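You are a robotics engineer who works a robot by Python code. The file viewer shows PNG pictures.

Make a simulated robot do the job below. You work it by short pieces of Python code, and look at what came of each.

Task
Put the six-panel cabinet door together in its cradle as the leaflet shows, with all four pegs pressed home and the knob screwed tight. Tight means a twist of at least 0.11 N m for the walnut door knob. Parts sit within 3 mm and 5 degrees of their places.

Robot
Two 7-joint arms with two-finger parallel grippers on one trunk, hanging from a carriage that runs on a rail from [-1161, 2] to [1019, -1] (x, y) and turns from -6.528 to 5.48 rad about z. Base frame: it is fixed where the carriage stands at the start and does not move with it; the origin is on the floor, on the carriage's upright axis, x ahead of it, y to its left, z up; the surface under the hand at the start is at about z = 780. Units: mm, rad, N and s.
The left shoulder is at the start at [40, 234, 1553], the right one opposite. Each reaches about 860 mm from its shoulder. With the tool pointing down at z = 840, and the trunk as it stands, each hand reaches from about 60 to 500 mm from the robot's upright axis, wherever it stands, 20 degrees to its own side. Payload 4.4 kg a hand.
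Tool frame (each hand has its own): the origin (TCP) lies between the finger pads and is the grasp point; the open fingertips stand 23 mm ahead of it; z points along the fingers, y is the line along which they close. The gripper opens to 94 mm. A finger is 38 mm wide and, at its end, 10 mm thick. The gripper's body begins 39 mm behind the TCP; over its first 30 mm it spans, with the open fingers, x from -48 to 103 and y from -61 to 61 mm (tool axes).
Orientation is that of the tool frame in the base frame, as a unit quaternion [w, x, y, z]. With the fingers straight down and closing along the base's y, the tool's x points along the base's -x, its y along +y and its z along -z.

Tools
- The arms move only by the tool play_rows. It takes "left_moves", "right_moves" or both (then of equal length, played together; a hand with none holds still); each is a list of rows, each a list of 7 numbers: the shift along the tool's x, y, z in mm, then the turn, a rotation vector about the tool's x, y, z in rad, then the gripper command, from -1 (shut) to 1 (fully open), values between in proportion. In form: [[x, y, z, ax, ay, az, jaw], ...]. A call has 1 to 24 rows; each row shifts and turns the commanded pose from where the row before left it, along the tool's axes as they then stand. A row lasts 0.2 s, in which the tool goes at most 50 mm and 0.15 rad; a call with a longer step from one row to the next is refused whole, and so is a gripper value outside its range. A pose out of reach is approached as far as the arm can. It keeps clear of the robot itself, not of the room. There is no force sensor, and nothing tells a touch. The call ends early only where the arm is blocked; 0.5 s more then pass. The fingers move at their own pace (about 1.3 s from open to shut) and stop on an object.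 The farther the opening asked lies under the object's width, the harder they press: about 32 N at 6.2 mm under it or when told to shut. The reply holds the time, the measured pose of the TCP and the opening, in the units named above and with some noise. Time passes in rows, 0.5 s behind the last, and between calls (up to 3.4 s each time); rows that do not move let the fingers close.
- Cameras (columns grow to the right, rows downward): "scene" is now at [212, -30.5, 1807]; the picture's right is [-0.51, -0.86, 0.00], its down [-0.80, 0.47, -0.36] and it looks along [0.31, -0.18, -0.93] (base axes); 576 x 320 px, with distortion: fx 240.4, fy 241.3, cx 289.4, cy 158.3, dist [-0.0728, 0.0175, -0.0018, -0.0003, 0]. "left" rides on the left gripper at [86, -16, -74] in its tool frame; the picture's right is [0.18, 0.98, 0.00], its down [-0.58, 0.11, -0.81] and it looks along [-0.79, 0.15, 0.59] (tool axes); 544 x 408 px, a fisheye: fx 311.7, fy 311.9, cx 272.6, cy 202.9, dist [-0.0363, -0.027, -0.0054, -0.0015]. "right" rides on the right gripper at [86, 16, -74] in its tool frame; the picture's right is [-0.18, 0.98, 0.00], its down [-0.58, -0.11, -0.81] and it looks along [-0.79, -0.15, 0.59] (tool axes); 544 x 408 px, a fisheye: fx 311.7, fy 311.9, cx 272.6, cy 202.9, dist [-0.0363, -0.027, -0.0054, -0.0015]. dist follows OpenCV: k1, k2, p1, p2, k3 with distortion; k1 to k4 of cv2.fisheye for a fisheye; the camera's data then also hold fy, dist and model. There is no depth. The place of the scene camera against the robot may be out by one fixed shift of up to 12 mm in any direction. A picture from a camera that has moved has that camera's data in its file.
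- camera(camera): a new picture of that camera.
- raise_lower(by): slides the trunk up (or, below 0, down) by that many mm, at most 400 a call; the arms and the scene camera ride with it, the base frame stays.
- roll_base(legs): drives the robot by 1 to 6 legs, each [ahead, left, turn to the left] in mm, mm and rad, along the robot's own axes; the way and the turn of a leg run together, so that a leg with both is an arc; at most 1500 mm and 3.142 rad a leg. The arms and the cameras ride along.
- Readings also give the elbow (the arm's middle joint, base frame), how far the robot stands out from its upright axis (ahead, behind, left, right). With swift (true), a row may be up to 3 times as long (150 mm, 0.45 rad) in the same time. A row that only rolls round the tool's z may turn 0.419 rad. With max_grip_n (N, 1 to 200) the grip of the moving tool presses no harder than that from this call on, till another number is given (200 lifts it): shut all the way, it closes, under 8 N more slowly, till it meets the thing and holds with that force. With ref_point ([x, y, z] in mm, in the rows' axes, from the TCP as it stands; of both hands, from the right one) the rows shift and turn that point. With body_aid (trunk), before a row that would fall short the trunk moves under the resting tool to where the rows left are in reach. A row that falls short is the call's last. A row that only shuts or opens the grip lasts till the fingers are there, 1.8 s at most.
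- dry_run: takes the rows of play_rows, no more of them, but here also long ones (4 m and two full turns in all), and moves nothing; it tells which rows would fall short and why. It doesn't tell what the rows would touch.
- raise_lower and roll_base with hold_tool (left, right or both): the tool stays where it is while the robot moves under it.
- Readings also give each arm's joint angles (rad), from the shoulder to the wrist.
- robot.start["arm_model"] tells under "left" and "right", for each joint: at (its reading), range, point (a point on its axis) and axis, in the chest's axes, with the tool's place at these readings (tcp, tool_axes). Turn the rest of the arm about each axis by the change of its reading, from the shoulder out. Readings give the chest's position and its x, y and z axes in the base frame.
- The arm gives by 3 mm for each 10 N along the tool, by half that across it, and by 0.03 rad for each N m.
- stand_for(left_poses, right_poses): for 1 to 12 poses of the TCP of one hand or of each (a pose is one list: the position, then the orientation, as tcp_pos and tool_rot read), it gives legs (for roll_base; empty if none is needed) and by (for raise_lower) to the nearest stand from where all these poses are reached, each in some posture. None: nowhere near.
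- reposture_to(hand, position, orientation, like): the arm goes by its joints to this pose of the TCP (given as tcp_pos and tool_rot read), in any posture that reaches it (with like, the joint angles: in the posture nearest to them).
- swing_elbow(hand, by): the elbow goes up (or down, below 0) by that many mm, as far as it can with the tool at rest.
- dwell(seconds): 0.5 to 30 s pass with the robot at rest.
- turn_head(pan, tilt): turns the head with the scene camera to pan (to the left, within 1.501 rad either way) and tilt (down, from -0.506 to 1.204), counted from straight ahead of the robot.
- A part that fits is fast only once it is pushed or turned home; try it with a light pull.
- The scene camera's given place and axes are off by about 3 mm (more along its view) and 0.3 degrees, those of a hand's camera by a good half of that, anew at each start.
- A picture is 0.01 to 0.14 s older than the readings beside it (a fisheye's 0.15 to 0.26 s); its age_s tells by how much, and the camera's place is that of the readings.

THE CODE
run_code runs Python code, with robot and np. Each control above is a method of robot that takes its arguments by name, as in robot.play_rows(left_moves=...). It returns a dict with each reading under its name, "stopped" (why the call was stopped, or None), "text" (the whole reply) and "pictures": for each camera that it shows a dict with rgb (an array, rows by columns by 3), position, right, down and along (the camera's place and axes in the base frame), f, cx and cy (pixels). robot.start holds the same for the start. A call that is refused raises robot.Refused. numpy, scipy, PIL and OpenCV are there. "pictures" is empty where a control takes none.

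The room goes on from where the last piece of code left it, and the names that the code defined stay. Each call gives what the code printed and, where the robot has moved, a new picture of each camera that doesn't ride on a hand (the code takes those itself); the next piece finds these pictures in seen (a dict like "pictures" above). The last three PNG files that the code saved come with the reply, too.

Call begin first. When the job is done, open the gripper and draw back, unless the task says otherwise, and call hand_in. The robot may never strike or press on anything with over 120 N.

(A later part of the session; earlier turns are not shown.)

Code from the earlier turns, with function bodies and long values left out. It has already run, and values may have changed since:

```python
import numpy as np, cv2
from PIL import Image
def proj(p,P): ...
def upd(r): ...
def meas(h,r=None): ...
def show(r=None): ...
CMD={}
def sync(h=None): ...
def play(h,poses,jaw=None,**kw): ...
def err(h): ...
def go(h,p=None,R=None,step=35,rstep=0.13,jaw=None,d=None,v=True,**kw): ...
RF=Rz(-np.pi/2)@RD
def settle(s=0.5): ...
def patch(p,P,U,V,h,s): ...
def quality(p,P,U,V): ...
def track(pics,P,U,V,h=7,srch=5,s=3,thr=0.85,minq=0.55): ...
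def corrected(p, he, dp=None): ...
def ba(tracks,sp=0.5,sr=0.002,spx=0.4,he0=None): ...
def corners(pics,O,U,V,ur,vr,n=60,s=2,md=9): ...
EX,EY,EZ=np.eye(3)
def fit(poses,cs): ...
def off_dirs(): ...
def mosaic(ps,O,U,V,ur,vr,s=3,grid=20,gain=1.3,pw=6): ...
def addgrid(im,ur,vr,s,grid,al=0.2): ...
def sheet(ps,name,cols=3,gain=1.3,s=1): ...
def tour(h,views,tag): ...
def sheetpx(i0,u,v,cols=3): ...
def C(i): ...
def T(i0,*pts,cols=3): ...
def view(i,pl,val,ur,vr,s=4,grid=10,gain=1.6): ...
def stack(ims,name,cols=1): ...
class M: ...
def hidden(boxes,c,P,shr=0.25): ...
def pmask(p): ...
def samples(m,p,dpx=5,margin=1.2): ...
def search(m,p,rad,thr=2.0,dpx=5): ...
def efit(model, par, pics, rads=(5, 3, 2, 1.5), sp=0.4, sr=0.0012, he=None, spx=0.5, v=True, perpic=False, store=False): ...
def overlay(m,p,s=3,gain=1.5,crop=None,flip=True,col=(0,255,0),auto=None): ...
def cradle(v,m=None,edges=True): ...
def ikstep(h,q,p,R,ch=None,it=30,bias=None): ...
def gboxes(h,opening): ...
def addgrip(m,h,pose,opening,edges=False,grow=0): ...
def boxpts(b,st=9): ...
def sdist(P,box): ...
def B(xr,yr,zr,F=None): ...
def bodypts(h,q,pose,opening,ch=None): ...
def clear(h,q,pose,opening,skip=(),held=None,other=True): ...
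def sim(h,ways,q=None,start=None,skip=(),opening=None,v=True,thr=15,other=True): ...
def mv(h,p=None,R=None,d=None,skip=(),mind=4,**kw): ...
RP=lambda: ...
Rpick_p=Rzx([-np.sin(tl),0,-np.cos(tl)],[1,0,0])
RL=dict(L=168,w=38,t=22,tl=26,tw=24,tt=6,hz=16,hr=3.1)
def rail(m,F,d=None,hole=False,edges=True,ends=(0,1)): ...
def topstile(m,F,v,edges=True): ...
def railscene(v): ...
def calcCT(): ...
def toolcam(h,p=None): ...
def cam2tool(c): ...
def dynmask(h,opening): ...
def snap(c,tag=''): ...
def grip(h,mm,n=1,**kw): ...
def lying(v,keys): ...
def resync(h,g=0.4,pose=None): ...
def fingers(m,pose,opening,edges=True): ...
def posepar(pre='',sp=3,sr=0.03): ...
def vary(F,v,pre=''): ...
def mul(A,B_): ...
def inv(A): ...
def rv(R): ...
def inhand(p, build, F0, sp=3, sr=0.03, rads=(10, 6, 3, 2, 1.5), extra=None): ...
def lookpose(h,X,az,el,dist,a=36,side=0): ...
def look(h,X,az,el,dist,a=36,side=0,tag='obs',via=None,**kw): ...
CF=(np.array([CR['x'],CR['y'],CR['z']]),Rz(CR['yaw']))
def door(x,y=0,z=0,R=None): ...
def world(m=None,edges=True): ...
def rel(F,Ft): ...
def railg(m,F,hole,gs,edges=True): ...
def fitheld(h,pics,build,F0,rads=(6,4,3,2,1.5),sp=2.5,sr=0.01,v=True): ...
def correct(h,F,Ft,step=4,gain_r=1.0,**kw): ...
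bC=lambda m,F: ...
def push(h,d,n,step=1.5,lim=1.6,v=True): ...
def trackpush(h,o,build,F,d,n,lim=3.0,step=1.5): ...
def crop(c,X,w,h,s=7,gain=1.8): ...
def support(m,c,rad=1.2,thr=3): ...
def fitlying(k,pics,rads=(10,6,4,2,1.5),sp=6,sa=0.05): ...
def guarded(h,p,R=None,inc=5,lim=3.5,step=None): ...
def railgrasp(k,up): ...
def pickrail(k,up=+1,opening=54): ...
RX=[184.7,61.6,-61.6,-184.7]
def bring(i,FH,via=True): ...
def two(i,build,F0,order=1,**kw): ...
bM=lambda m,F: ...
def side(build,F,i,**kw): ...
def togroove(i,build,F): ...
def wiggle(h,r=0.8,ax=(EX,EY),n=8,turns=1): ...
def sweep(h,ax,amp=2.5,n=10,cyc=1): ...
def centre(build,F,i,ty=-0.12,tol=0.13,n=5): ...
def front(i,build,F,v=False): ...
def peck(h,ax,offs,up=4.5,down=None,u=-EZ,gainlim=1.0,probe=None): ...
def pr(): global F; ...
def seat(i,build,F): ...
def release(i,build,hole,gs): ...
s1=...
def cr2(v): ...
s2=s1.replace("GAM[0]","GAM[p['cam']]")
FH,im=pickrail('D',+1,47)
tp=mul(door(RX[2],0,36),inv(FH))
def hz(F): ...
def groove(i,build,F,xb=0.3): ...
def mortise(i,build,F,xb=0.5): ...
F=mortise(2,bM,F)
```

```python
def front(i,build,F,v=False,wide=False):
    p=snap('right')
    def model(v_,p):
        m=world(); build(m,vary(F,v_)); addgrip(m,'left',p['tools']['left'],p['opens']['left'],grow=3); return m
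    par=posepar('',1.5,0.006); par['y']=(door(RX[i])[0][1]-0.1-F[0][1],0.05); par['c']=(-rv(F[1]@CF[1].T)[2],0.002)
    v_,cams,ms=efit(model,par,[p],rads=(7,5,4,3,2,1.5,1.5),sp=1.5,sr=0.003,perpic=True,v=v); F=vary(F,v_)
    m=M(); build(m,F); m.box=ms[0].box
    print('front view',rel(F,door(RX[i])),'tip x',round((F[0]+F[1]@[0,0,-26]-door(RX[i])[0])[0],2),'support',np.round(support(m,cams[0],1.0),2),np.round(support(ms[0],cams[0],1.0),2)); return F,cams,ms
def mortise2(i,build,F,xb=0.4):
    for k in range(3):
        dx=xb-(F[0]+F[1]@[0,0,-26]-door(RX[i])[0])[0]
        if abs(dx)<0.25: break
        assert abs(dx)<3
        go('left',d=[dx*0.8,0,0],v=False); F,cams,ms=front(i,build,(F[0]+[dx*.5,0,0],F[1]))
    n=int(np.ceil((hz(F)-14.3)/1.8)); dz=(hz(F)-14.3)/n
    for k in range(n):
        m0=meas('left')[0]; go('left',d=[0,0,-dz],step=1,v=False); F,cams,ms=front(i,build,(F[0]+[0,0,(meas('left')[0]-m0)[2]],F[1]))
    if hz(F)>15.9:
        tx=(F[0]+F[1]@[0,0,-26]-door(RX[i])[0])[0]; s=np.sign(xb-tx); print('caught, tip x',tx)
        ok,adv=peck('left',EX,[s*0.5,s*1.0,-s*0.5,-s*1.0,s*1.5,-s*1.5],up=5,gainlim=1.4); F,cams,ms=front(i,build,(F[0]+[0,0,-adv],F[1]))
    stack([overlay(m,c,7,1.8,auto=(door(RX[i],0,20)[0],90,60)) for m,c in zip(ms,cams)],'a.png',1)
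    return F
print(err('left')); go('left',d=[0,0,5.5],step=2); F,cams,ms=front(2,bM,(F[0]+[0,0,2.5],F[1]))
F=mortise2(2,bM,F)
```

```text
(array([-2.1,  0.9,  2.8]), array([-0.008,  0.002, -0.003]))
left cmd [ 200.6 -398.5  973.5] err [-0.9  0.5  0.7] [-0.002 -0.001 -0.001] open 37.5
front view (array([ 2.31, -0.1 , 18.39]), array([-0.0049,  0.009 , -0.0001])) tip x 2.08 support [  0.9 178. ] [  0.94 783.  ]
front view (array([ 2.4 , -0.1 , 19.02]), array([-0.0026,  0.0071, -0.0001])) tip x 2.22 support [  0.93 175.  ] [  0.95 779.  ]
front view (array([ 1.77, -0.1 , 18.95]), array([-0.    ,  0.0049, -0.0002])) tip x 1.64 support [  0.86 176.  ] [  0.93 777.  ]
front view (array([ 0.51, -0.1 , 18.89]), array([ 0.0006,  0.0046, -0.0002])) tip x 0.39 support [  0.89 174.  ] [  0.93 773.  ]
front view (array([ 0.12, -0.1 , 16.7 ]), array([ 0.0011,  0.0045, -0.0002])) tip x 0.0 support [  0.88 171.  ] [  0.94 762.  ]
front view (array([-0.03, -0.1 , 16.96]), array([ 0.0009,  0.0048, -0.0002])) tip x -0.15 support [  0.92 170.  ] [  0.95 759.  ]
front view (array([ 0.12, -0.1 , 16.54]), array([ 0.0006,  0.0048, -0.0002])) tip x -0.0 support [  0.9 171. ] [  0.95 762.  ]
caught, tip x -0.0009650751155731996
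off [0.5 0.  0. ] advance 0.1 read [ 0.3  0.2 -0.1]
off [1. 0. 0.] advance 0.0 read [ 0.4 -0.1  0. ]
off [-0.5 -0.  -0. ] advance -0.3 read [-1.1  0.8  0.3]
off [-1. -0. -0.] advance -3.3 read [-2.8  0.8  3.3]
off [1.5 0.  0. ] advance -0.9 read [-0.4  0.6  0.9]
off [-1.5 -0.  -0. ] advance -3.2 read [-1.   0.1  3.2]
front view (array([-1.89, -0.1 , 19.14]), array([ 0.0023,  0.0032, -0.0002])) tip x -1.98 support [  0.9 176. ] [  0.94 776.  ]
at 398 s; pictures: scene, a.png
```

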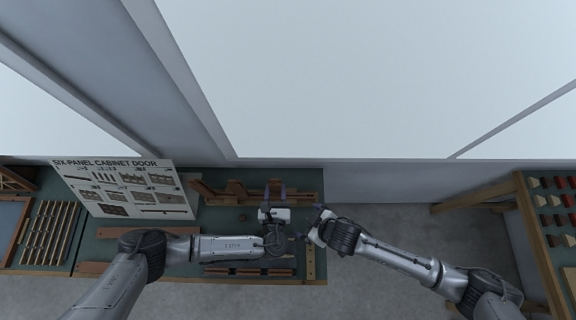

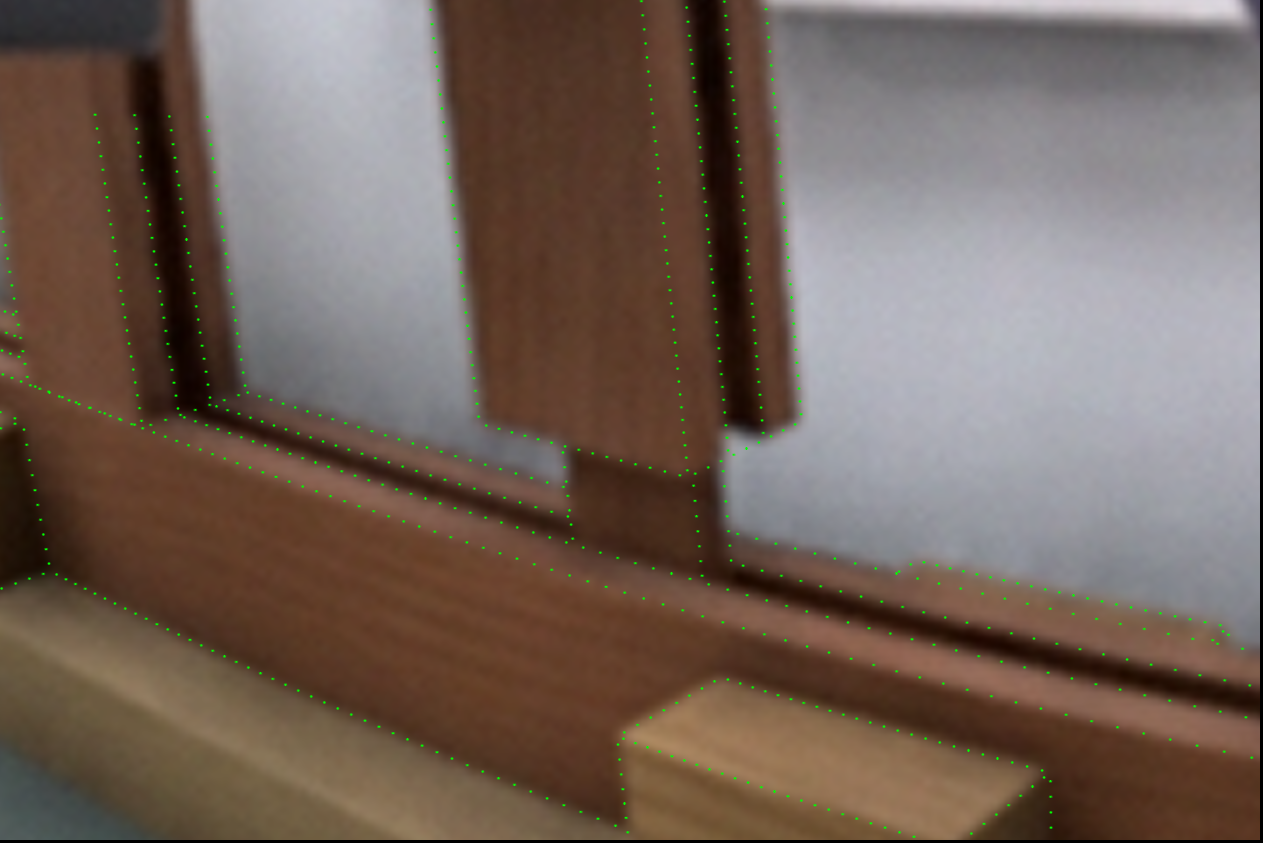

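```python
def tipx(F,i): return (F[0]+F[1]@[0,0,-26]-door(RX[i])[0])[0]
def peckloop(i,build,F,xb,n=8,up=5.0,gain=0.6):
    for k in range(n):
        dx=float(np.clip((xb-tipx(F,i))*gain,-1.5,1.5)); 
        if abs(dx)<0.12: dx=0.25*(1 if k%2 else -1)
        m0=meas('left')[0]; p0,R0=CMD['left']; o=EX*dx
        play('left',[(p0+EZ*up/2,R0),(p0+EZ*up+o,R0),(p0+EZ*up+o,R0),(p0+EZ*up*2/3+o,R0),(p0+EZ*up/3+o,R0),(p0+o,R0)])
        print('dx',round(dx,2),end=' '); F,cams,ms=front(i,build,(F[0]+[dx*.5,0,(meas('left')[0]-m0)[2]],F[1]))
        if hz(F)<15.7: break
    stack([overlay(m,c,7,1.8,auto=(door(RX[i],0,20)[0],90,60)) for m,c in zip(ms,cams)],'a.png',1)
    return F
go('left',d=[0,-0.4,0])
F=peckloop(2,bM,F,0.65)
```

```text
left cmd [ 195.3 -398.9  968.9] err [0.7 1.3 4.6] [-0.003 -0.003 -0.003] open 37.5
dx 1.5 front view (array([-0.63, -0.1 , 17.46]), array([ 0.0036,  0.0027, -0.0002])) tip x -0.7 support [  0.92 171.  ] [  0.94 763.  ]
dx 0.81 front view (array([-0.35, -0.1 , 17.67]), array([ 0.0045,  0.0025, -0.0002])) tip x -0.41 support [  0.88 171.  ] [  0.94 763.  ]
dx 0.64 front view (array([-0.13, -0.1 , 16.94]), array([ 0.004 ,  0.0036, -0.0002])) tip x -0.22 support [  0.91 170.  ] [  0.94 759.  ]
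dx 0.52 front view (array([ 0.86, -0.1 , 17.64]), array([ 0.0043,  0.0043, -0.0002])) tip x 0.75 support [  0.88 170.  ] [  0.93 764.  ]
dx -0.25 front view (array([ 0.66, -0.1 , 18.24]), array([ 0.0052,  0.0043, -0.0002])) tip x 0.55 support [  0.88 171.  ] [  0.93 765.  ]
dx 0.25 front view (array([ 0.75, -0.1 , 18.26]), array([ 0.0056,  0.005 , -0.0003])) tip x 0.62 support [  0.89 174.  ] [  0.94 770.  ]
dx -0.25 front view (array([ 0.37, -0.1 , 17.07]), array([ 0.0061,  0.0052, -0.0003])) tip x 0.24 support [  0.88 171.  ] [  0.93 766.  ]
dx 0.25 front view (array([ 0.4 , -0.1 , 17.48]), array([ 0.0066,  0.006 , -0.0002])) tip x 0.24 support [  0.9 171. ] [  0.94 766.  ]
at 410 s; pictures: scene, a.png
```

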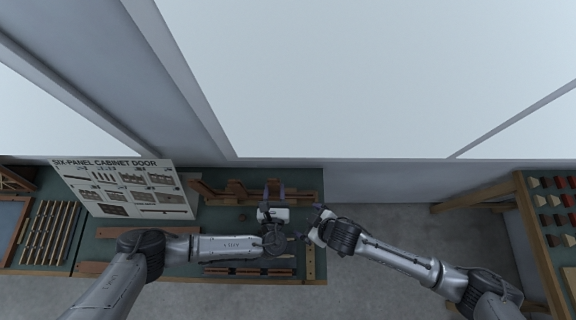

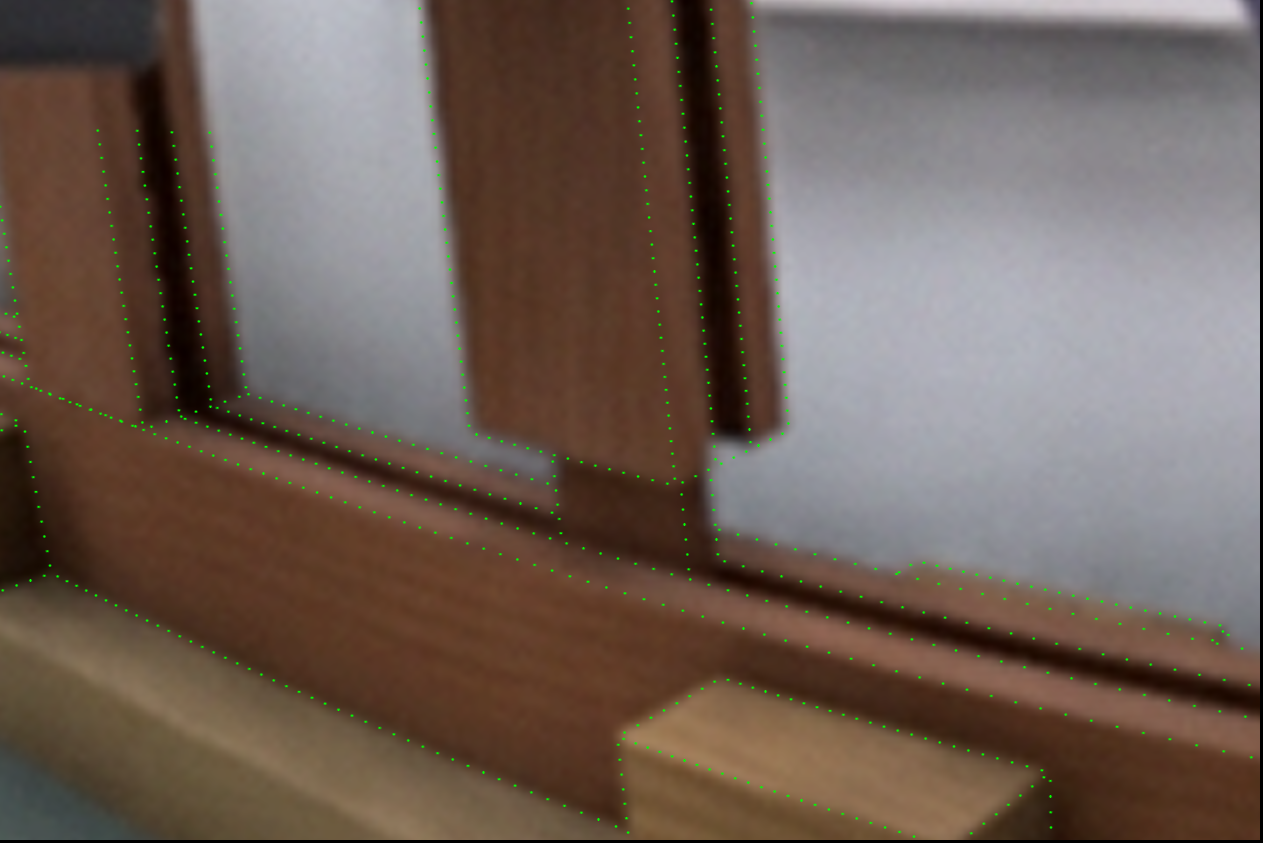

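```python
print(err('left'))
for k in range(3):
    m0=meas('left')[0]; go('left',d=[0.15,0,-1.2],step=1); F,cams,ms=front(2,bM,(F[0]+[0,0,(meas('left')[0]-m0)[2]],F[1]))
    if hz(F)<15.5: break
print('kin',rel(mul(meas('left'),FH),door(RX[2])))
```

```text
(array([-2.6, -0.6,  2.5]), array([-0.002, -0.002, -0.003]))
left cmd [ 198.9 -398.9  967.7] err [-2.7 -0.6  3.7] [-0.002 -0.002 -0.003] open 37.5
front view (array([ 0.34, -0.1 , 16.94]), array([ 0.0069,  0.0064, -0.0003])) tip x 0.17 support [  0.93 171.  ] [  0.94 766.  ]
left cmd [ 199.1 -398.9  966.5] err [-2.8 -0.5  4.9] [ 0.    -0.003 -0.001] open 37.5
front view (array([ 0.33, -0.1 , 16.85]), array([ 0.0075,  0.0065, -0.0003])) tip x 0.16 support [  0.94 171.  ] [  0.94 766.  ]
left cmd [ 199.2 -398.9  965.3] err [-3.2 -0.4  6. ] [ 0.    -0.005  0.   ] open 37.5
front view (array([ 0.22, -0.1 , 16.83]), array([ 0.008 ,  0.0065, -0.0003])) tip x 0.05 support [  0.92 171.  ] [  0.94 768.  ]
kin (array([ 0.2 ,  0.27, 15.38]), array([ 0.0009, -0.0065, -0.0041]))
at 412 s; pictures: scene
```

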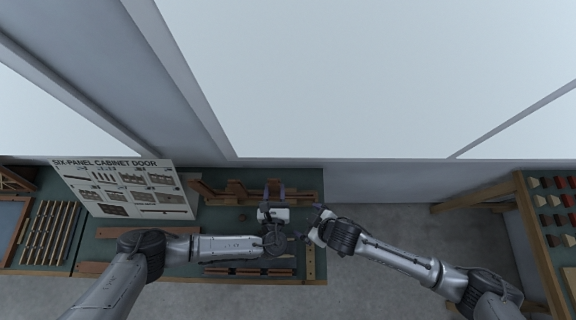

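```python
go('left',d=[1.2,0,1.5],step=1)
for k in range(6):
    m0=meas('left')[0]; go('left',d=[0.15,0,0.7],step=1); F,cams,ms=front(2,bM,(F[0]+[0,0,(meas('left')[0]-m0)[2]],F[1]))
    if hz(F)<16.2 or tipx(F,2)>0.5: break
```

```text
left cmd [ 200.4 -398.9  966.8] err [-0.3  0.8  4.5] [-0.003  0.003 -0.004] open 37.5
left cmd [ 200.6 -398.9  967.5] err [-0.5  0.7  3.8] [-0.002  0.002 -0.003] open 37.5
front view (array([ 0.47, -0.1 , 17.  ]), array([ 0.0065,  0.0091, -0.0003])) tip x 0.24 support [  0.91 171.  ] [  0.95 767.  ]
left cmd [ 200.7 -398.9  968.2] err [-0.5  0.7  3.1] [-0.001  0.003 -0.002] open 37.5
front view (array([ 0.46, -0.1 , 17.02]), array([ 0.0061,  0.0103, -0.0003])) tip x 0.19 support [  0.88 171.  ] [  0.92 766.  ]
left cmd [ 200.9 -398.9  968.9] err [-0.7  0.7  2.5] [-0.001  0.003 -0.002] open 37.5
front view (array([ 0.39, -0.1 , 17.  ]), array([ 0.006 ,  0.0109, -0.0003])) tip x 0.11 support [  0.88 171.  ] [  0.94 766.  ]
left cmd [ 201.  -398.9  969.6] err [-2.4  1.2  2.1] [ 0.     0.004 -0.003] open 37.5
front view (array([ 0.57, -0.1 , 17.  ]), array([ 0.0063,  0.0112, -0.0003])) tip x 0.28 support [  0.89 171.  ] [  0.93 769.  ]
left cmd [ 201.2 -398.9  970.3] err [-2.6  1.1  1.5] [ 0.002  0.003 -0.001] open 37.5
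front view (array([ 1.28, -0.1 , 17.73]), array([ 0.0066,  0.0118, -0.0003])) tip x 0.98 support [  0.92 170.  ] [  0.94 768.  ]
at 414 s; pictures: scene
```

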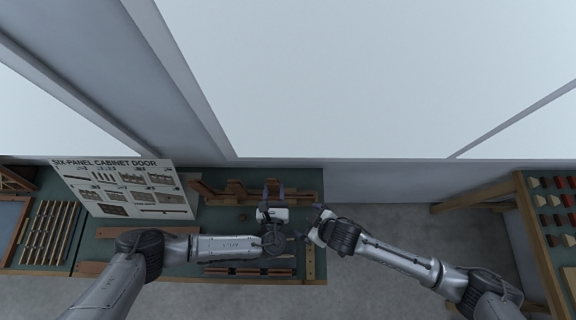

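```python
go('left',d=[-1.0,0,0],step=1); F,cams,ms=front(2,bM,F)
for k in range(4):
    m0=meas('left')[0]; go('left',d=[0,0,-1.2],step=1); F,cams,ms=front(2,bM,(F[0]+[0,0,(meas('left')[0]-m0)[2]],F[1]))
    if hz(F)<15.5: break
```

```text
left cmd [ 200.2 -398.9  970.3] err [-1.3 -1.   1.4] [ 0.002 -0.001 -0.001] open 37.5
front view (array([ 1.3, -0.1, 17.8]), array([ 0.0073,  0.0117, -0.0003])) tip x 0.99 support [  0.89 170.  ] [  0.94 769.  ]
left cmd [ 200.2 -398.9  969.1] err [-1.5 -0.9  2. ] [ 0.002 -0.001 -0.001] open 37.5
front view (array([ 0.8 , -0.1 , 17.87]), array([ 0.0092,  0.0111, -0.0002])) tip x 0.51 support [  0.85 171.  ] [  0.93 768.  ]
left cmd [ 200.2 -398.9  967.9] err [-1.6 -0.8  3.1] [ 0.    -0.    -0.003] open 37.5
front view (array([ 0.42, -0.1 , 17.09]), array([ 0.0099,  0.011 , -0.0003])) tip x 0.13 support [  0.91 170.  ] [  0.94 764.  ]
left cmd [ 200.2 -398.9  966.7] err [-1.6 -0.7  4.3] [ 0.    -0.    -0.003] open 37.5
front view (array([ 0.38, -0.1 , 17.03]), array([ 0.0106,  0.0113, -0.0003])) tip x 0.09 support [  0.9 170. ] [  0.93 764.  ]
left cmd [ 200.2 -398.9  965.5] err [-1.7 -0.7  5.4] [-0.002 -0.001 -0.001] open 37.5
front view (array([ 0.45, -0.1 , 16.98]), array([ 0.0108,  0.0118, -0.0003])) tip x 0.14 support [  0.89 170.  ] [  0.93 764.  ]
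at 417 s; pictures: scene
```

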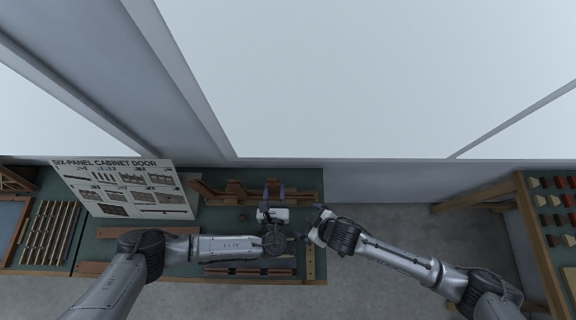

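```python
def stroke(i,build,F,dx,dy=0,up=6.0):
    m0=meas('left')[0]; p0,R0=CMD['left']; o=EX*dx+EY*dy
    play('left',[(p0+EZ*up/2,R0),(p0+EZ*up+o,R0),(p0+EZ*up+o,R0)]+[(p0+EZ*up*(1-k/5)+o,R0) for k in range(1,6)]+[(p0+o,R0)])
    print('dx',round(dx,2),end=' '); F,cams,ms=front(i,build,(F[0]+[dx*.5,0,(meas('left')[0]-m0)[2]],F[1])); return F
go('left',d=[0,0,0.8])
for k in range(5):
    dx=float(np.clip((0.65-tipx(F,2))*0.8,-0.8,0.8)); dx=dx if abs(dx)>0.15 else 0.2
    F=stroke(2,bM,F,dx)
    if hz(F)<16: break
print(err('left'))
```

```text
left cmd [ 200.2 -398.9  966.3] err [-1.8 -0.7  4.6] [-0.005 -0.001 -0.002] open 37.5
dx 0.41 front view (array([ 1.58, -0.1 , 19.48]), array([ 0.0157,  0.0067, -0.0002])) tip x 1.4 support [  0.91 173.  ] [  0.95 776.  ]
dx -0.6 front view (array([ 0.72, -0.1 , 16.8 ]), array([ 0.0167,  0.0062, -0.0002])) tip x 0.56 support [  0.94 170.  ] [  0.95 765.  ]
dx 0.2 front view (array([ 2.04, -0.1 , 19.41]), array([ 0.0191,  0.0044, -0.0002])) tip x 1.93 support [  0.92 173.  ] [  0.95 772.  ]
dx -0.8 front view (array([ 0.94, -0.1 , 16.82]), array([ 0.0188,  0.0046, -0.0002])) tip x 0.82 support [  0.92 169.  ] [  0.95 760.  ]
dx 0.2 front view (array([ 0.88, -0.1 , 16.81]), array([ 0.0191,  0.0045, -0.0002])) tip x 0.77 support [  0.95 169.  ] [  0.95 762.  ]
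(array([-1.7,  0.1,  4.7]), array([ 0.   , -0.003, -0.001]))
at 427 s; pictures: scene
```

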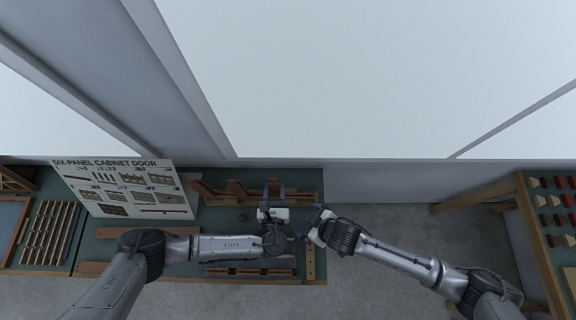

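```python
go('left',d=[0,0,4.0],step=2)
o1=snap('right'); J=door(RX[2],0,20)[0]
o2=look('right',J,90,22,215,mind=9); o3=look('right',door(RX[2],0,70)[0],90,5,250,a=40,mind=9); o4=snap('left')
F,cams,ms=fitheld('left',[o1,o2,o3],bM,F,sp=1,sr=0.015,rads=(5,3,2,1.5,1.5)); print(rel(F,door(RX[2])),'tip',np.round(F[0]+F[1]@[0,0,-26]-door(RX[2])[0],2))
FH2,c,m,v=inhand(o4,lambda m,F,v:rail(m,F,RL,False),FH,sp=3,sr=0.02); print('kin',rel(mul(meas('left'),FH2),door(RX[2])))
stack([crop(cams[1],door(RX[2],0,10)[0],50,50,8,2.0),overlay(ms[2],cams[2],3.5,1.8,auto=(door(RX[2],0,70)[0],110,115))],'a.png',2)
```

```text
left cmd [ 199.6 -398.9  970.3] err [-2.2 -0.9  1. ] [-0.005 -0.004 -0.001] open 37.5
x=0.05(0.27)  y=0.30(0.15)  z=0.61(0.19)  a=-0.0050(0.0025)  b=0.0003(0.0055)  c=-0.0036(0.0071)
   pic (201, 440, 0.22) dp [-1.65 -0.38  0.08] [ 1.5 -4.1 -0.8]
   pic (202, 225, 0.22) dp [-1.43  0.23 -0.77] [ 2.1 -2.4  2. ]
   pic (203, 184, 0.2) dp [-1.85 -0.75 -0.26] [ 1.4 -3.3  0.8]
(array([ 0.93,  0.2 , 17.42]), array([ 0.0141,  0.0048, -0.0038])) tip [ 0.81  0.56 -8.58]
x=-0.07(0.18)  y=0.69(0.48)  z=-0.15(0.87)  a=0.0010(0.0090)  b=-0.0034(0.0048)  c=-0.0054(0.0023)
   pic (204, 72, 0.07) dp [ 0. -0.  0.] [-0. -0.  0.]
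kin (array([ 0.61, -0.48, 15.25]), array([ 0.0033,  0.0019, -0.0049]))
at 432 s; pictures: scene, a.png
```

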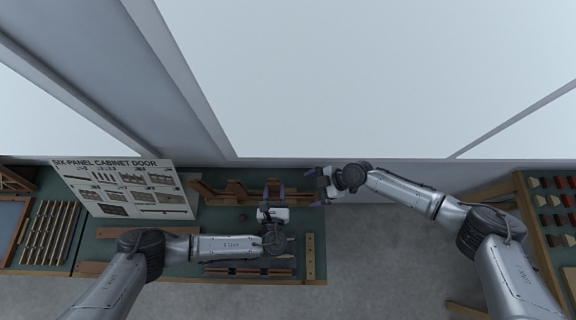

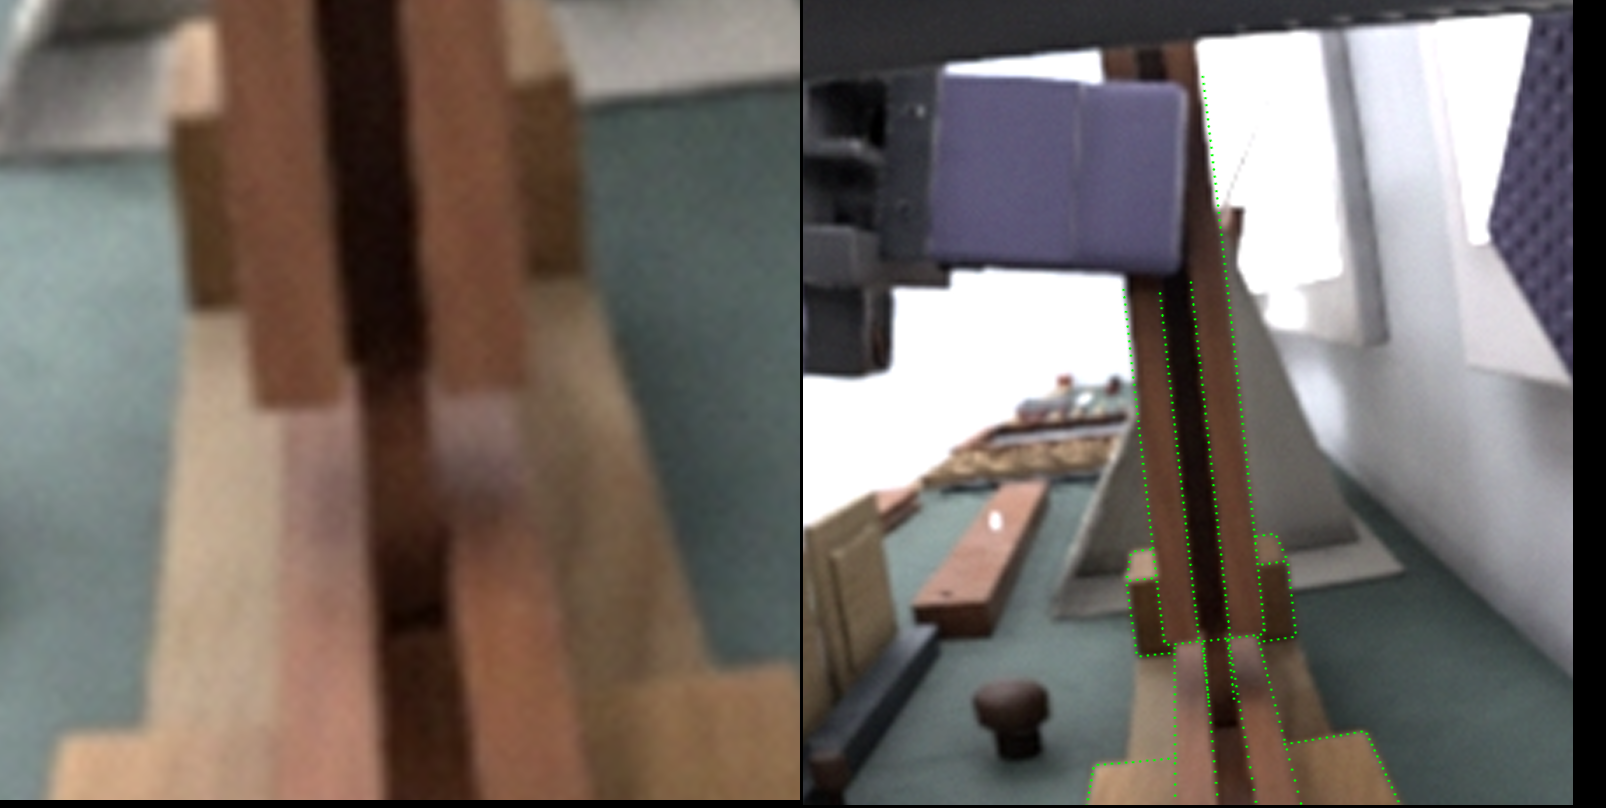

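```python
Ft=door(RX[2]-0.2,0,hz(F)+1.5); Fn=correct('left',F,Ft,gain_r=0.9); settle()
F=side(bM,Fn,2)
look('right',J,46,20,292,mind=9); F,cams,ms=front(2,bM,F)
for k in range(4):
    m0=meas('left')[0]; go('left',d=[0,0,-1.4],step=1,v=False); F,cams,ms=front(2,bM,(F[0]+[0,0,(meas('left')[0]-m0)[2]],F[1]))
    if hz(F)<15.5: break
for tx in [-0.5,-0.5,0.3,-0.8,-0.2]:
    if hz(F)<16: break
    dx=float(np.clip((tx-tipx(F,2))*0.7,-0.8,0.8)); dx=dx if abs(dx)>0.15 else -0.2
    F=stroke(2,bM,F,dx,up=5.5)
print(err('left'))
```

```text
left cmd [ 197.9 -397.8  971.6] err [-1.2 -1.4  1.3] [ 0.002  0.001 -0.006] open 37.5
side view (array([-0.26,  0.32, 19.02]), array([ 0.0024,  0.0005, -0.    ]))
front view (array([ 0.38, -0.1 , 19.3 ]), array([ 0.0027,  0.001 , -0.0002])) tip x 0.36 support [  0.93 174.  ] [  0.95 774.  ]
front view (array([ 0.38, -0.1 , 19.27]), array([ 0.0034,  0.0013, -0.0002])) tip x 0.35 support [  0.93 173.  ] [  0.94 771.  ]
front view (array([ 0.52, -0.1 , 17.96]), array([ 0.0042,  0.001 , -0.0002])) tip x 0.5 support [  0.92 170.  ] [  0.94 763.  ]
front view (array([ 0.49, -0.1 , 16.86]), array([ 0.0038,  0.0014, -0.0002])) tip x 0.45 support [  0.92 171.  ] [  0.94 762.  ]
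front view (array([ 0.54, -0.1 , 15.32]), array([ 0.0047,  0.0009, -0.0002])) tip x 0.52 support [  0.93 169.  ] [  0.94 753.  ]
(array([0.4, 0.6, 2.6]), array([ 0.003,  0.002, -0.005]))
at 437 s; pictures: scene
```

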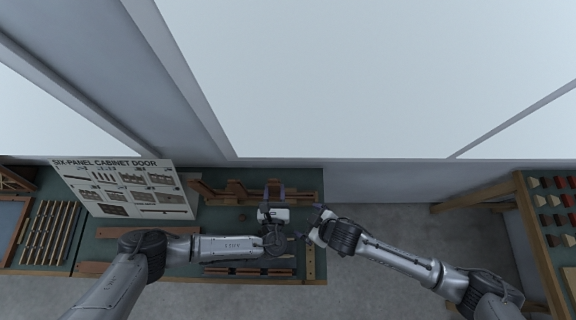

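```python
F,cams,ms=seat(2,bM,F)
assert hz(F)<1.8
release(2,bM,False,(-1,1))
```

```text
0 cmd 2.5 read [ 0.9 -0.5 -2.6] seen [-61.1   0.1  12.5] [ 0.004  0.001 -0.001] lag -0.3 rot [ 0.001  0.002 -0.007]
1 cmd 5.0 read [ 0.8  1.  -4.2] seen [-61.3   0.1  10.6] [ 0.003  0.001 -0.001] lag 0.3 rot [ 0.003  0.002 -0.005]
2 cmd 7.5 read [ 0.4  1.1 -8.1] seen [-61.2   0.3   6.8] [ 0.002  0.002 -0.002] lag -1.0 rot [ 0.001  0.002 -0.003]
3 cmd 10.0 read [ 0.  -1.1 -9.6] seen [-61.3   0.2   5.3] [ 0.003  0.002 -0.002] lag 0.0 rot [ 0.003  0.002 -0.005]
4 cmd 12.5 read [  0.   -0.6 -11.6] seen [-61.3   0.2   3.3] [ 0.003  0.002 -0.003] lag 0.5 rot [ 0.003  0.002 -0.007]
5 cmd 15.0 read [  1.2  -0.2 -13.5] seen [-61.4   0.2   1.1] [ 0.003  0.002 -0.003] lag 0.7 rot [ 0.001  0.002 -0.007]
6 cmd 17.5 read [  1.2  -0.2 -13.5] seen [-61.7   0.4   0.5] [ 0.002  0.002 -0.004] lag 2.7 rot [ 0.002  0.003 -0.004]
left cmd [ 197.9 -397.8  950.5] err [-0.3 -0.6  4.1] [ 0.003  0.002 -0.005] open 37.5
left opening 59.3 err [-1.5  0.3  3.3] [ 0.003  0.002 -0.005]
left cmd [ 197.9 -342.8  960.5] err [-0.1  0.7  3.3] [-0.     0.003 -0.006] open 59.3
x=-0.18(0.23)  y=0.44(0.25)  z=-0.17(0.47)  a=0.0018(0.0032)  b=-0.0033(0.0020)  c=-0.0031(0.0063)
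   pic (220, 487, 0.23) dp [-1.21 -0.6   0.16] [ 3.  -1.9  0.7]
   pic (221, 575, 0.22) dp [-1.2  -1.02  0.79] [-0.2 -2.6 -0.5]
(array([-0.18,  0.44, -0.17]), array([ 0.0018, -0.0033, -0.0031]))
at 446 s; pictures: scene, a.png
```

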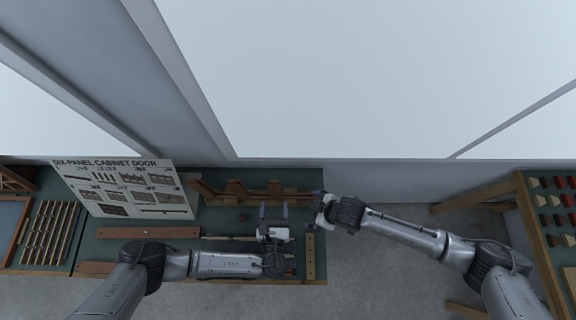

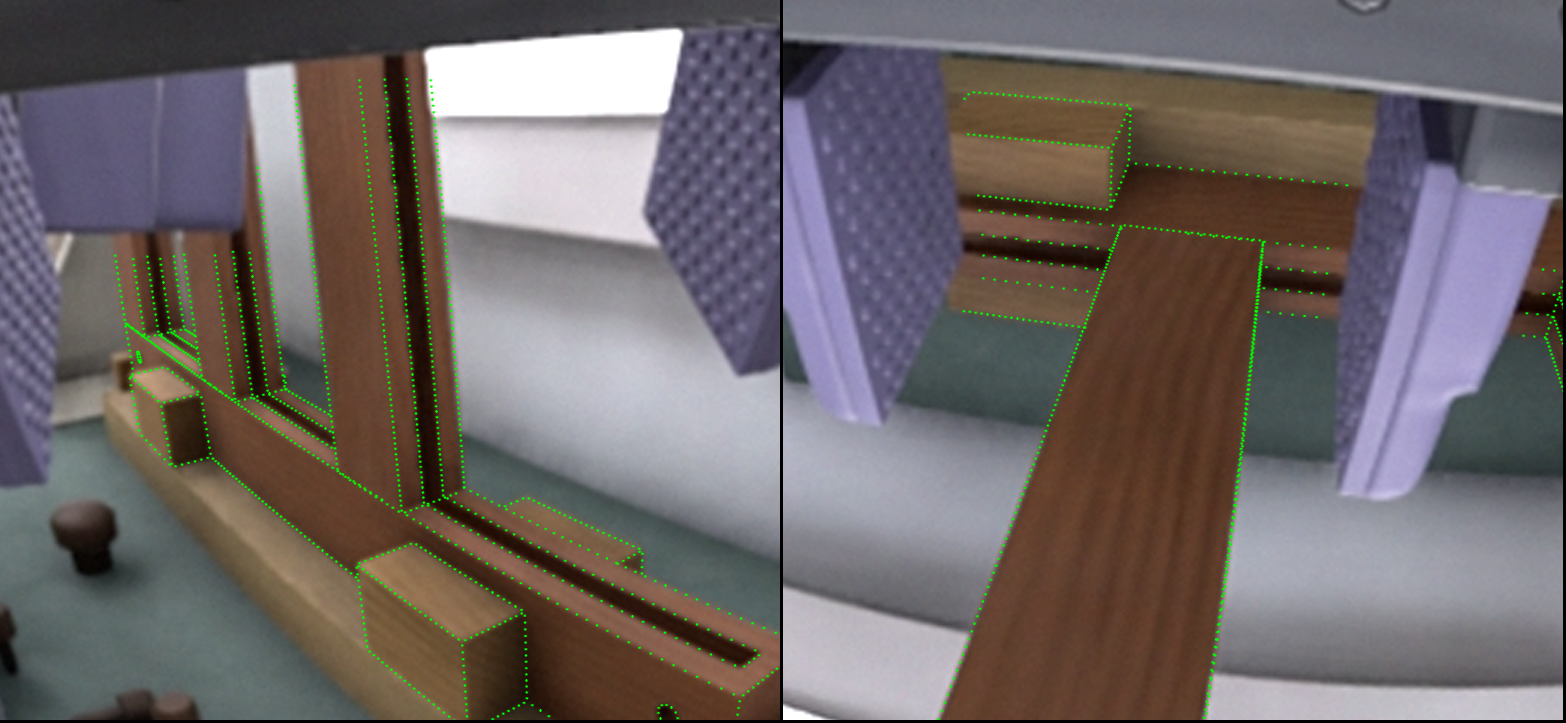

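```python
mv('right',[-50,-290,1000],RF); mv('left',[330,-270,1030]); mv('left',[380,-200,1000],Rpick_p); mv('left',[380,-200,1000],RF)
r=upd(robot.roll_base(legs=[[0,330,0]])); sync(); show()
mv('left',[800,-170,960],RF); settle(); p=snap('left')
cams,ms,sup=fitlying('B',[p],rads=(8,6,4,2,1.5),sp=2,sa=0.02); Image.fromarray(overlay(ms[0],cams[0],2.5,1.3,(0,0,544,290))).save('c.png')
assert sup>0.8
FH,im=pickrail('B',-1,54); Image.fromarray(im).save('b.png'); show()
```

```text
right cmd [ -50. -290. 1000.] err [ 0.5  0.4 -0.3] [ 0.001  0.004 -0.003] open 94.3
left cmd [ 330. -270. 1030.] err [0.3 0.9 3.8] [ 0.002  0.003 -0.008] open 59.3
left cmd [ 380. -200. 1000.] err [-0.2 -0.6  4.1] [0.001 0.001 0.006] open 59.3
left cmd [ 380. -200. 1000.] err [0.1 0.9 3.1] [ 0.    -0.006  0.003] open 59.3
left [712.4, -199.7, 1003.1] [0.001, 0.707, 0.707, 0.001] open 59.3 q [-0.15, 0.853, -0.806, 2.295, 0.421, -1.524, 1.023] elb [982.5, -18.6, 1209.6]
right [283.0, -289.3, 999.7] [-0.001, 0.708, 0.706, -0.002] open 94.3 q [0.171, 0.742, -0.941, 2.117, 0.557, -1.58, 1.042] elb [12.9, -111.6, 1190.6]
base [479.9, 0.1, -1.568] chest [480.7, 0.1, 1473.1] out [341.0, 94.0, 582.0, 548.0] t 459.2 stopped None
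left cmd [ 800. -170.  960.] err [-3.3 -1.1  0.7] [-0.001 -0.004 -0.   ] open 59.3
x=-0.09(0.32)  y=0.10(0.27)  a=-0.0007(0.0017)
   pic (222, 312, 0.11) dp [-0.12 -0.05  0.08] [0.3 0.  0.1]
B [ 754.038 -148.264   -0.001] support [(0.9939759036144579, 166)]
left cmd [ 817.3 -148.3  930. ] err [-2.6 -0.3  1.2] [ 0.002 -0.001 -0.001] open 59.3
left opening 53.6 err [-1.7  0.7 -0.1] [ 0.001 -0.003 -0.   ]
left cmd [ 817.3 -148.3  850. ] err [-0.4  0.7  0.4] [ 0.001 -0.001 -0.002] open 53.6
x=0.38(0.60)  y=0.11(0.37)  a=0.0006(0.0024)
   pic (223, 158, 0.18) dp [0.18 0.96 0.61] [1.2 0.1 2.1]
B [ 754.421 -148.152   -0.001] support [(0.9112426035502958, 169)]
true tool - cmd [-2.15  0.15 -1.18] [ 0.0028 -0.0025 -0.0005]
left at [ 817.7 -148.2  809. ] err [ 1.3 -1.   0.6] [ 0.002 -0.001 -0.003]
left opening 37.6 err [ 0.8 -1.   0.5] [ 0.001  0.005 -0.005]
x=0.30(0.14)  y=0.05(0.33)  z=0.52(0.58)  a=-0.0000(0.0052)  b=-0.0059(0.0034)  c=0.0002(0.0020)
   pic (224, 72, 0.11) dp [ 0. -0.  0.] [0. 0. 0.]
left [818.2, -148.9, 929.7] [0.085, 0.003, 0.996, 0.0] open 37.6 q [-0.632, 0.681, -0.293, 2.094, 0.19, -1.356, 2.166] elb [940.7, 110.6, 1215.6]
right [281.1, -290.2, 1000.2] [-0.001, 0.708, 0.706, -0.002] open 94.3 q [0.171, 0.744, -0.941, 2.119, 0.557, -1.58, 1.042] elb [10.4, -111.2, 1184.8]
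base [479.9, 0.1, -1.568] chest [479.6, -0.8, 1473.1] out [341.0, 190.0, 545.0, 549.0] t 473.0 stopped None
at 473 s; pictures: scene, c.png, pick.png, b.png
```

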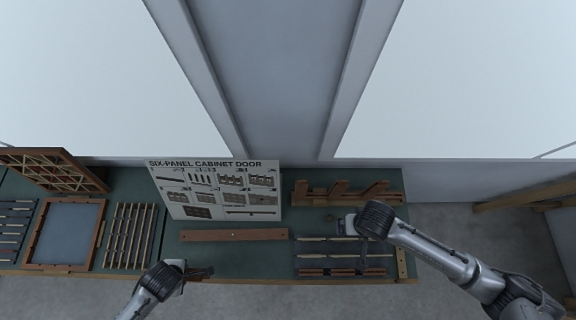

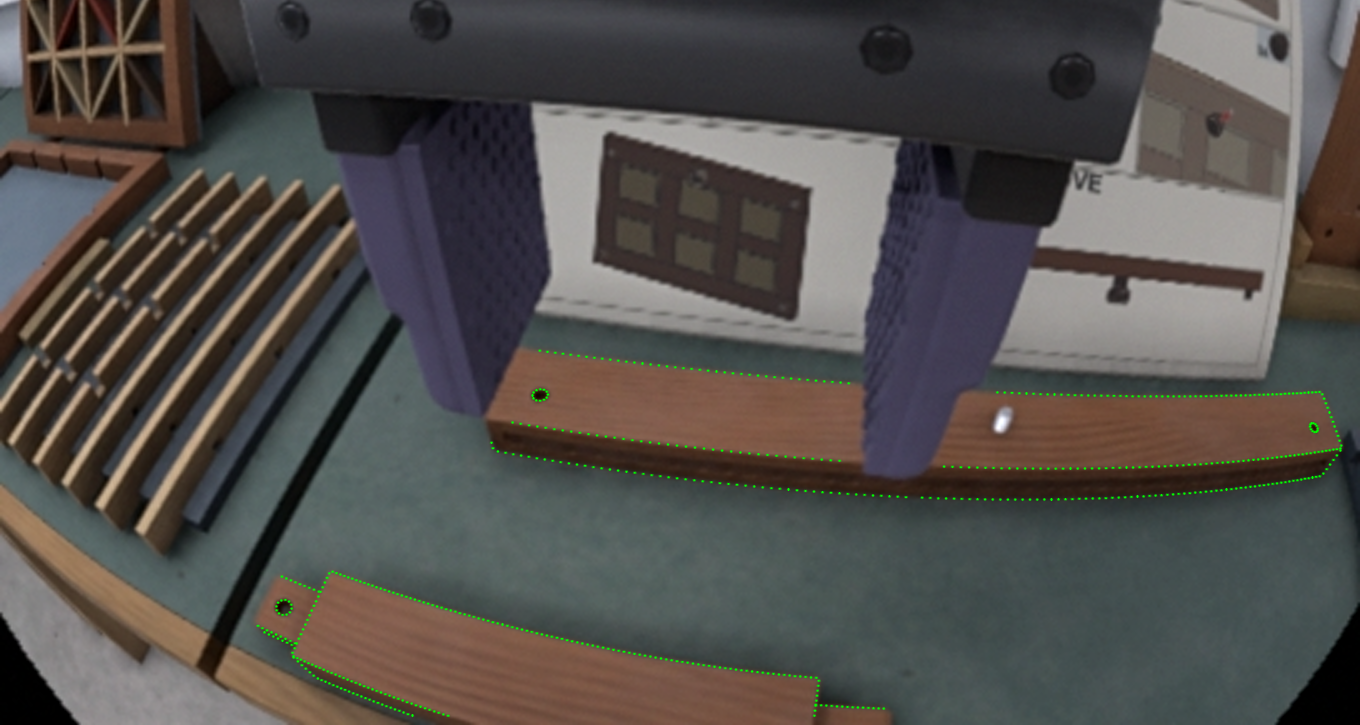

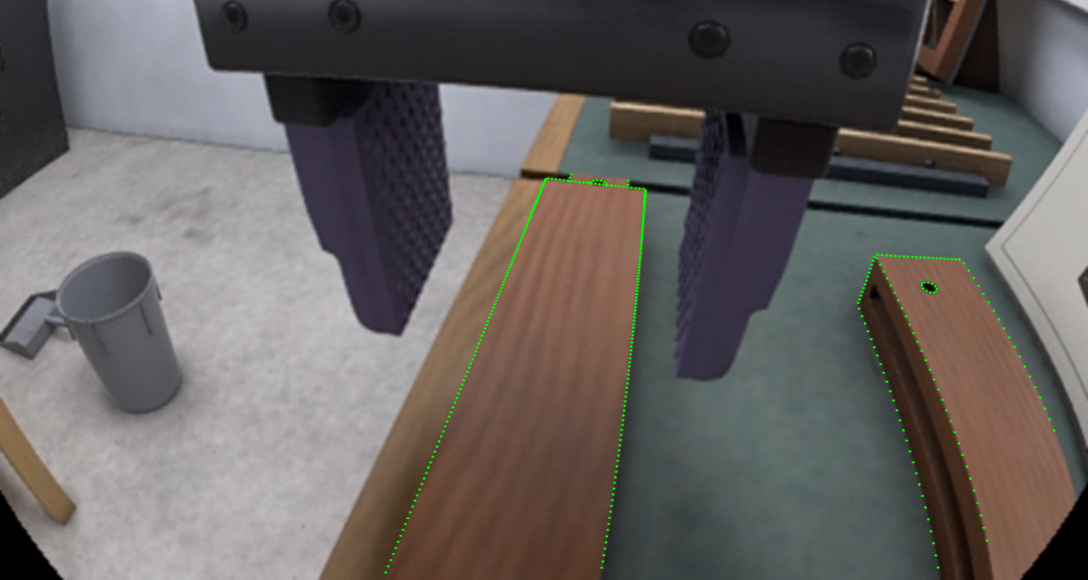

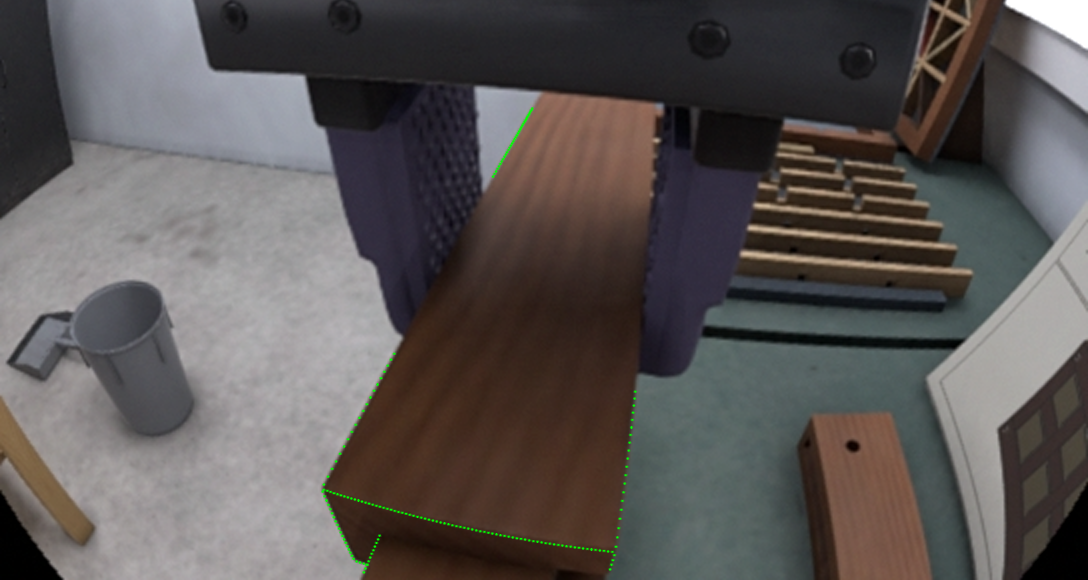

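```python
tp=mul(door(RX[3],0,36),inv(FH))
mv('left',[760,-200,990]); mv('left',[740,-200,990],RF); mv('left',[740,-200,1000],Rpick_p); resync('left',0.5)
mv('left',[700,-280,1040],tp[1]); resync('left',0.5)
r=upd(robot.roll_base(legs=[[0,-455,0]])); sync(); show()
bring(3,FH,via=False)
bB=lambda m,F:railg(m,F,True,(1,))
F=two(3,bB,mul(CMD['left'],FH),-1)
```

```text
left cmd [ 760. -200.  990.] err [ 0.5 -1.   1.1] [ 0.     0.007 -0.003] open 37.6
left cmd [ 740. -200.  990.] err [ 2.3 -0.6  1.8] [-0.006  0.006 -0.004] open 37.6
left cmd [ 740. -200. 1000.] err [ 2.2 -0.6  1.1] [-0.004  0.003  0.   ] open 37.6
left cmd [ 700. -280. 1040.] err [0.4 0.8 2.1] [0.    0.003 0.   ] open 37.6
left [242.6, -279.8, 1041.1] [-0.457, -0.541, 0.541, -0.454] open 37.6 q [0.291, 0.899, -1.689, 2.072, -1.204, -1.489, -1.168] elb [528.0, -109.5, 1226.3]
right [-176.4, -287.7, 999.6] [-0.002, 0.709, 0.705, -0.002] open 94.3 q [0.171, 0.744, -0.941, 2.119, 0.557, -1.58, 1.042] elb [-445.4, -109.0, 1189.7]
base [21.9, 1.7, -1.571] chest [21.4, -0.5, 1473.0] out [341.0, 94.0, 578.0, 549.0] t 487.2 stopped None
left cmd [  73.2 -398.6  991.1] err [-1.   1.1  1. ] [-0.002 -0.005 -0.002] open 37.6
left [72.2, -397.5, 992.1] [-0.456, -0.538, 0.542, -0.457] open 37.6 q [0.41, 0.391, -1.571, 1.621, -1.019, -1.384, -1.288] elb [367.6, -182.7, 1146.8]
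right [-176.7, -287.7, 999.5] [-0.002, 0.709, 0.705, -0.002] open 94.3 q [0.171, 0.744, -0.941, 2.117, 0.557, -1.58, 1.042] elb [-446.0, -106.6, 1191.7]
base [21.5, 1.7, -1.571] chest [21.1, -0.4, 1473.2] out [423.0, 94.0, 412.0, 549.0] t 491.5 stopped None
x=-2.82(0.35)  y=1.09(0.19)  z=2.40(0.24)  a=0.0218(0.0038)  b=0.0090(0.0057)  c=0.0029(0.0069)
   pic (225, 309, 0.19) dp [-1.24  0.1   0.58] [ 0.4 -3.3  0.5]
   pic (226, 130, 0.31) dp [-0.73 -0.79  0.6 ] [-2.3 -2.8  0.3]
shoulder (array([-2.82,  1.09, 38.4 ]), array([0.0218, 0.009 , 0.0029])) tip [-3.05  1.66 12.4 ]
at 496 s; pictures: scene, a.png
```

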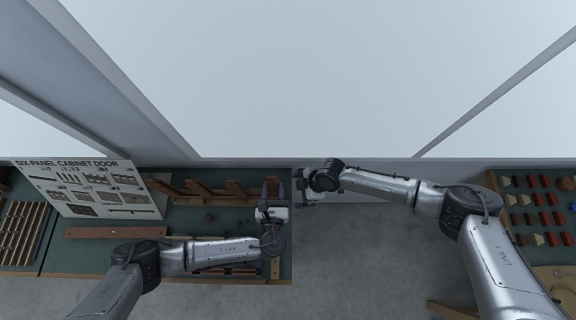

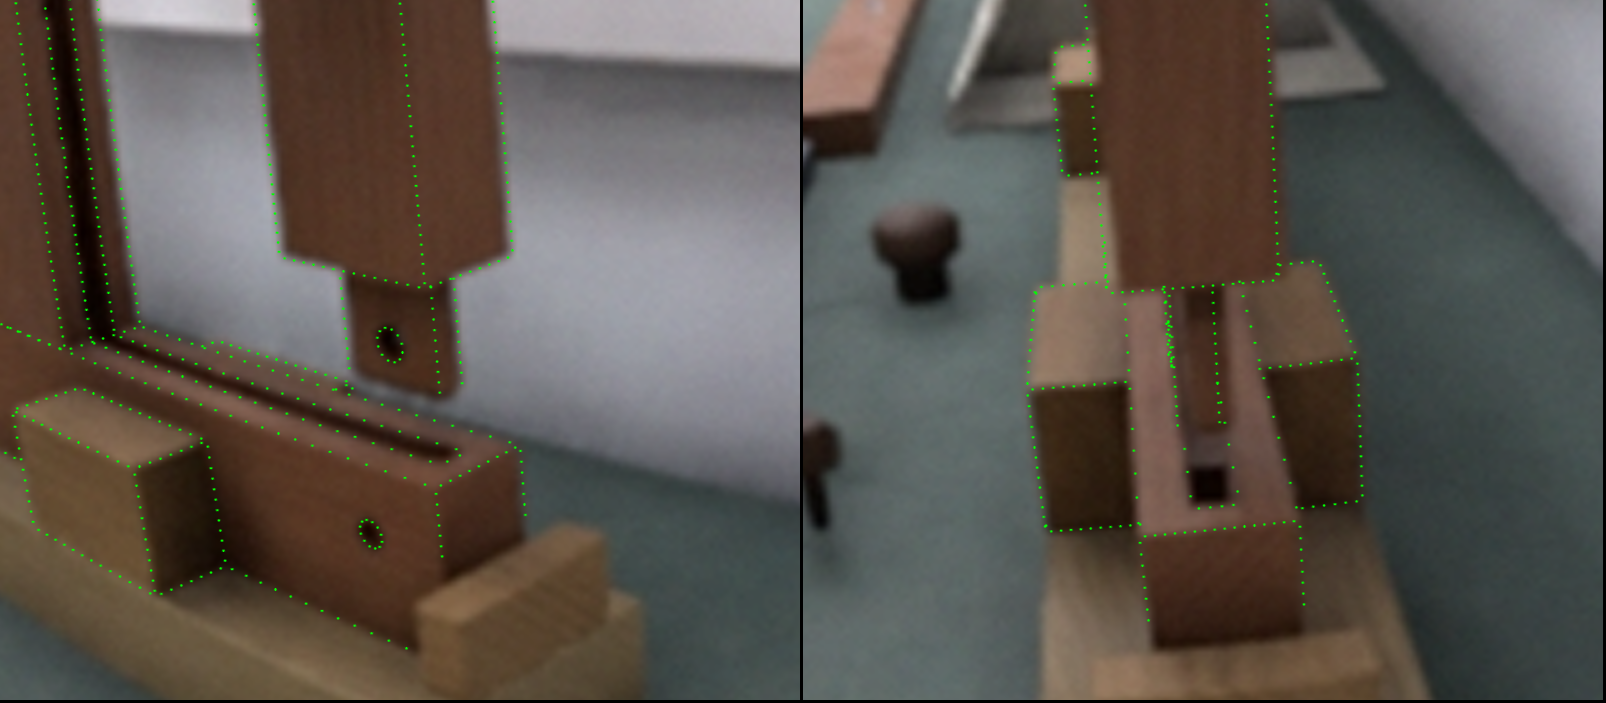

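```python
def score(m,c):
    idx,ts=samples(m,c,3); o=search(m,c,2.5,3,3)
    if o is None: return 0
    S=np.array(m.seg); P=S[o[0],0]+(S[o[0],1]-S[o[0],0])*o[1][:,None]; e=((proj(c,P)-o[2])*o[3]).sum(1)
    return np.exp(-0.5*(e/0.5)**2).sum()/len(idx)
def bestfit(h,pics,build,F0,starts,**kw):
    res=[]
    for s in starts:
        F,cams,ms=fitheld(h,pics,build,(F0[0]+np.array(s,float),F0[1]),v=False,**kw); sc=0
        for c,mm in zip(cams,ms):
            m=M(); build(m,F); m.box=mm.box; sc+=score(m,c)+score(mm,c)
        res.append((sc/2/len(cams),F,cams,ms))
    res.sort(key=lambda t:-t[0]); print('scores',[(round(r[0],2),np.round(r[1][0]-CF[0],1).tolist()) for r in res]); return res[0][1:]
J=door(RX[3],0,20)[0]
F,cams,ms=bestfit('left',[225,226],bB,mul(CMD['left'],FH),[(-1.5,-1,2),(-1.5,-2,2),(0,0,2),(-1.5,0,2)],rads=(4,3,2,1.5,1.5),sr=0.005,sp=1.5)
print('shoulder',rel(F,door(RX[3])))
stack([overlay(m,c,5,1.6,auto=(J,80,70)) for m,c in zip(ms,cams)],'a.png',2)
```

```text
scores [(np.float64(0.75), [-185.3, -0.8, 37.6]), (np.float64(0.75), [-185.4, -0.7, 37.6]), (np.float64(0.75), [-185.3, -0.8, 37.6]), (np.float64(0.75), [-185.3, -0.8, 37.6])]
shoulder (array([-0.64, -0.96, 37.6 ]), array([-0.0016, -0.003 , -0.0046]))
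at 496 s; pictures: a.png
```

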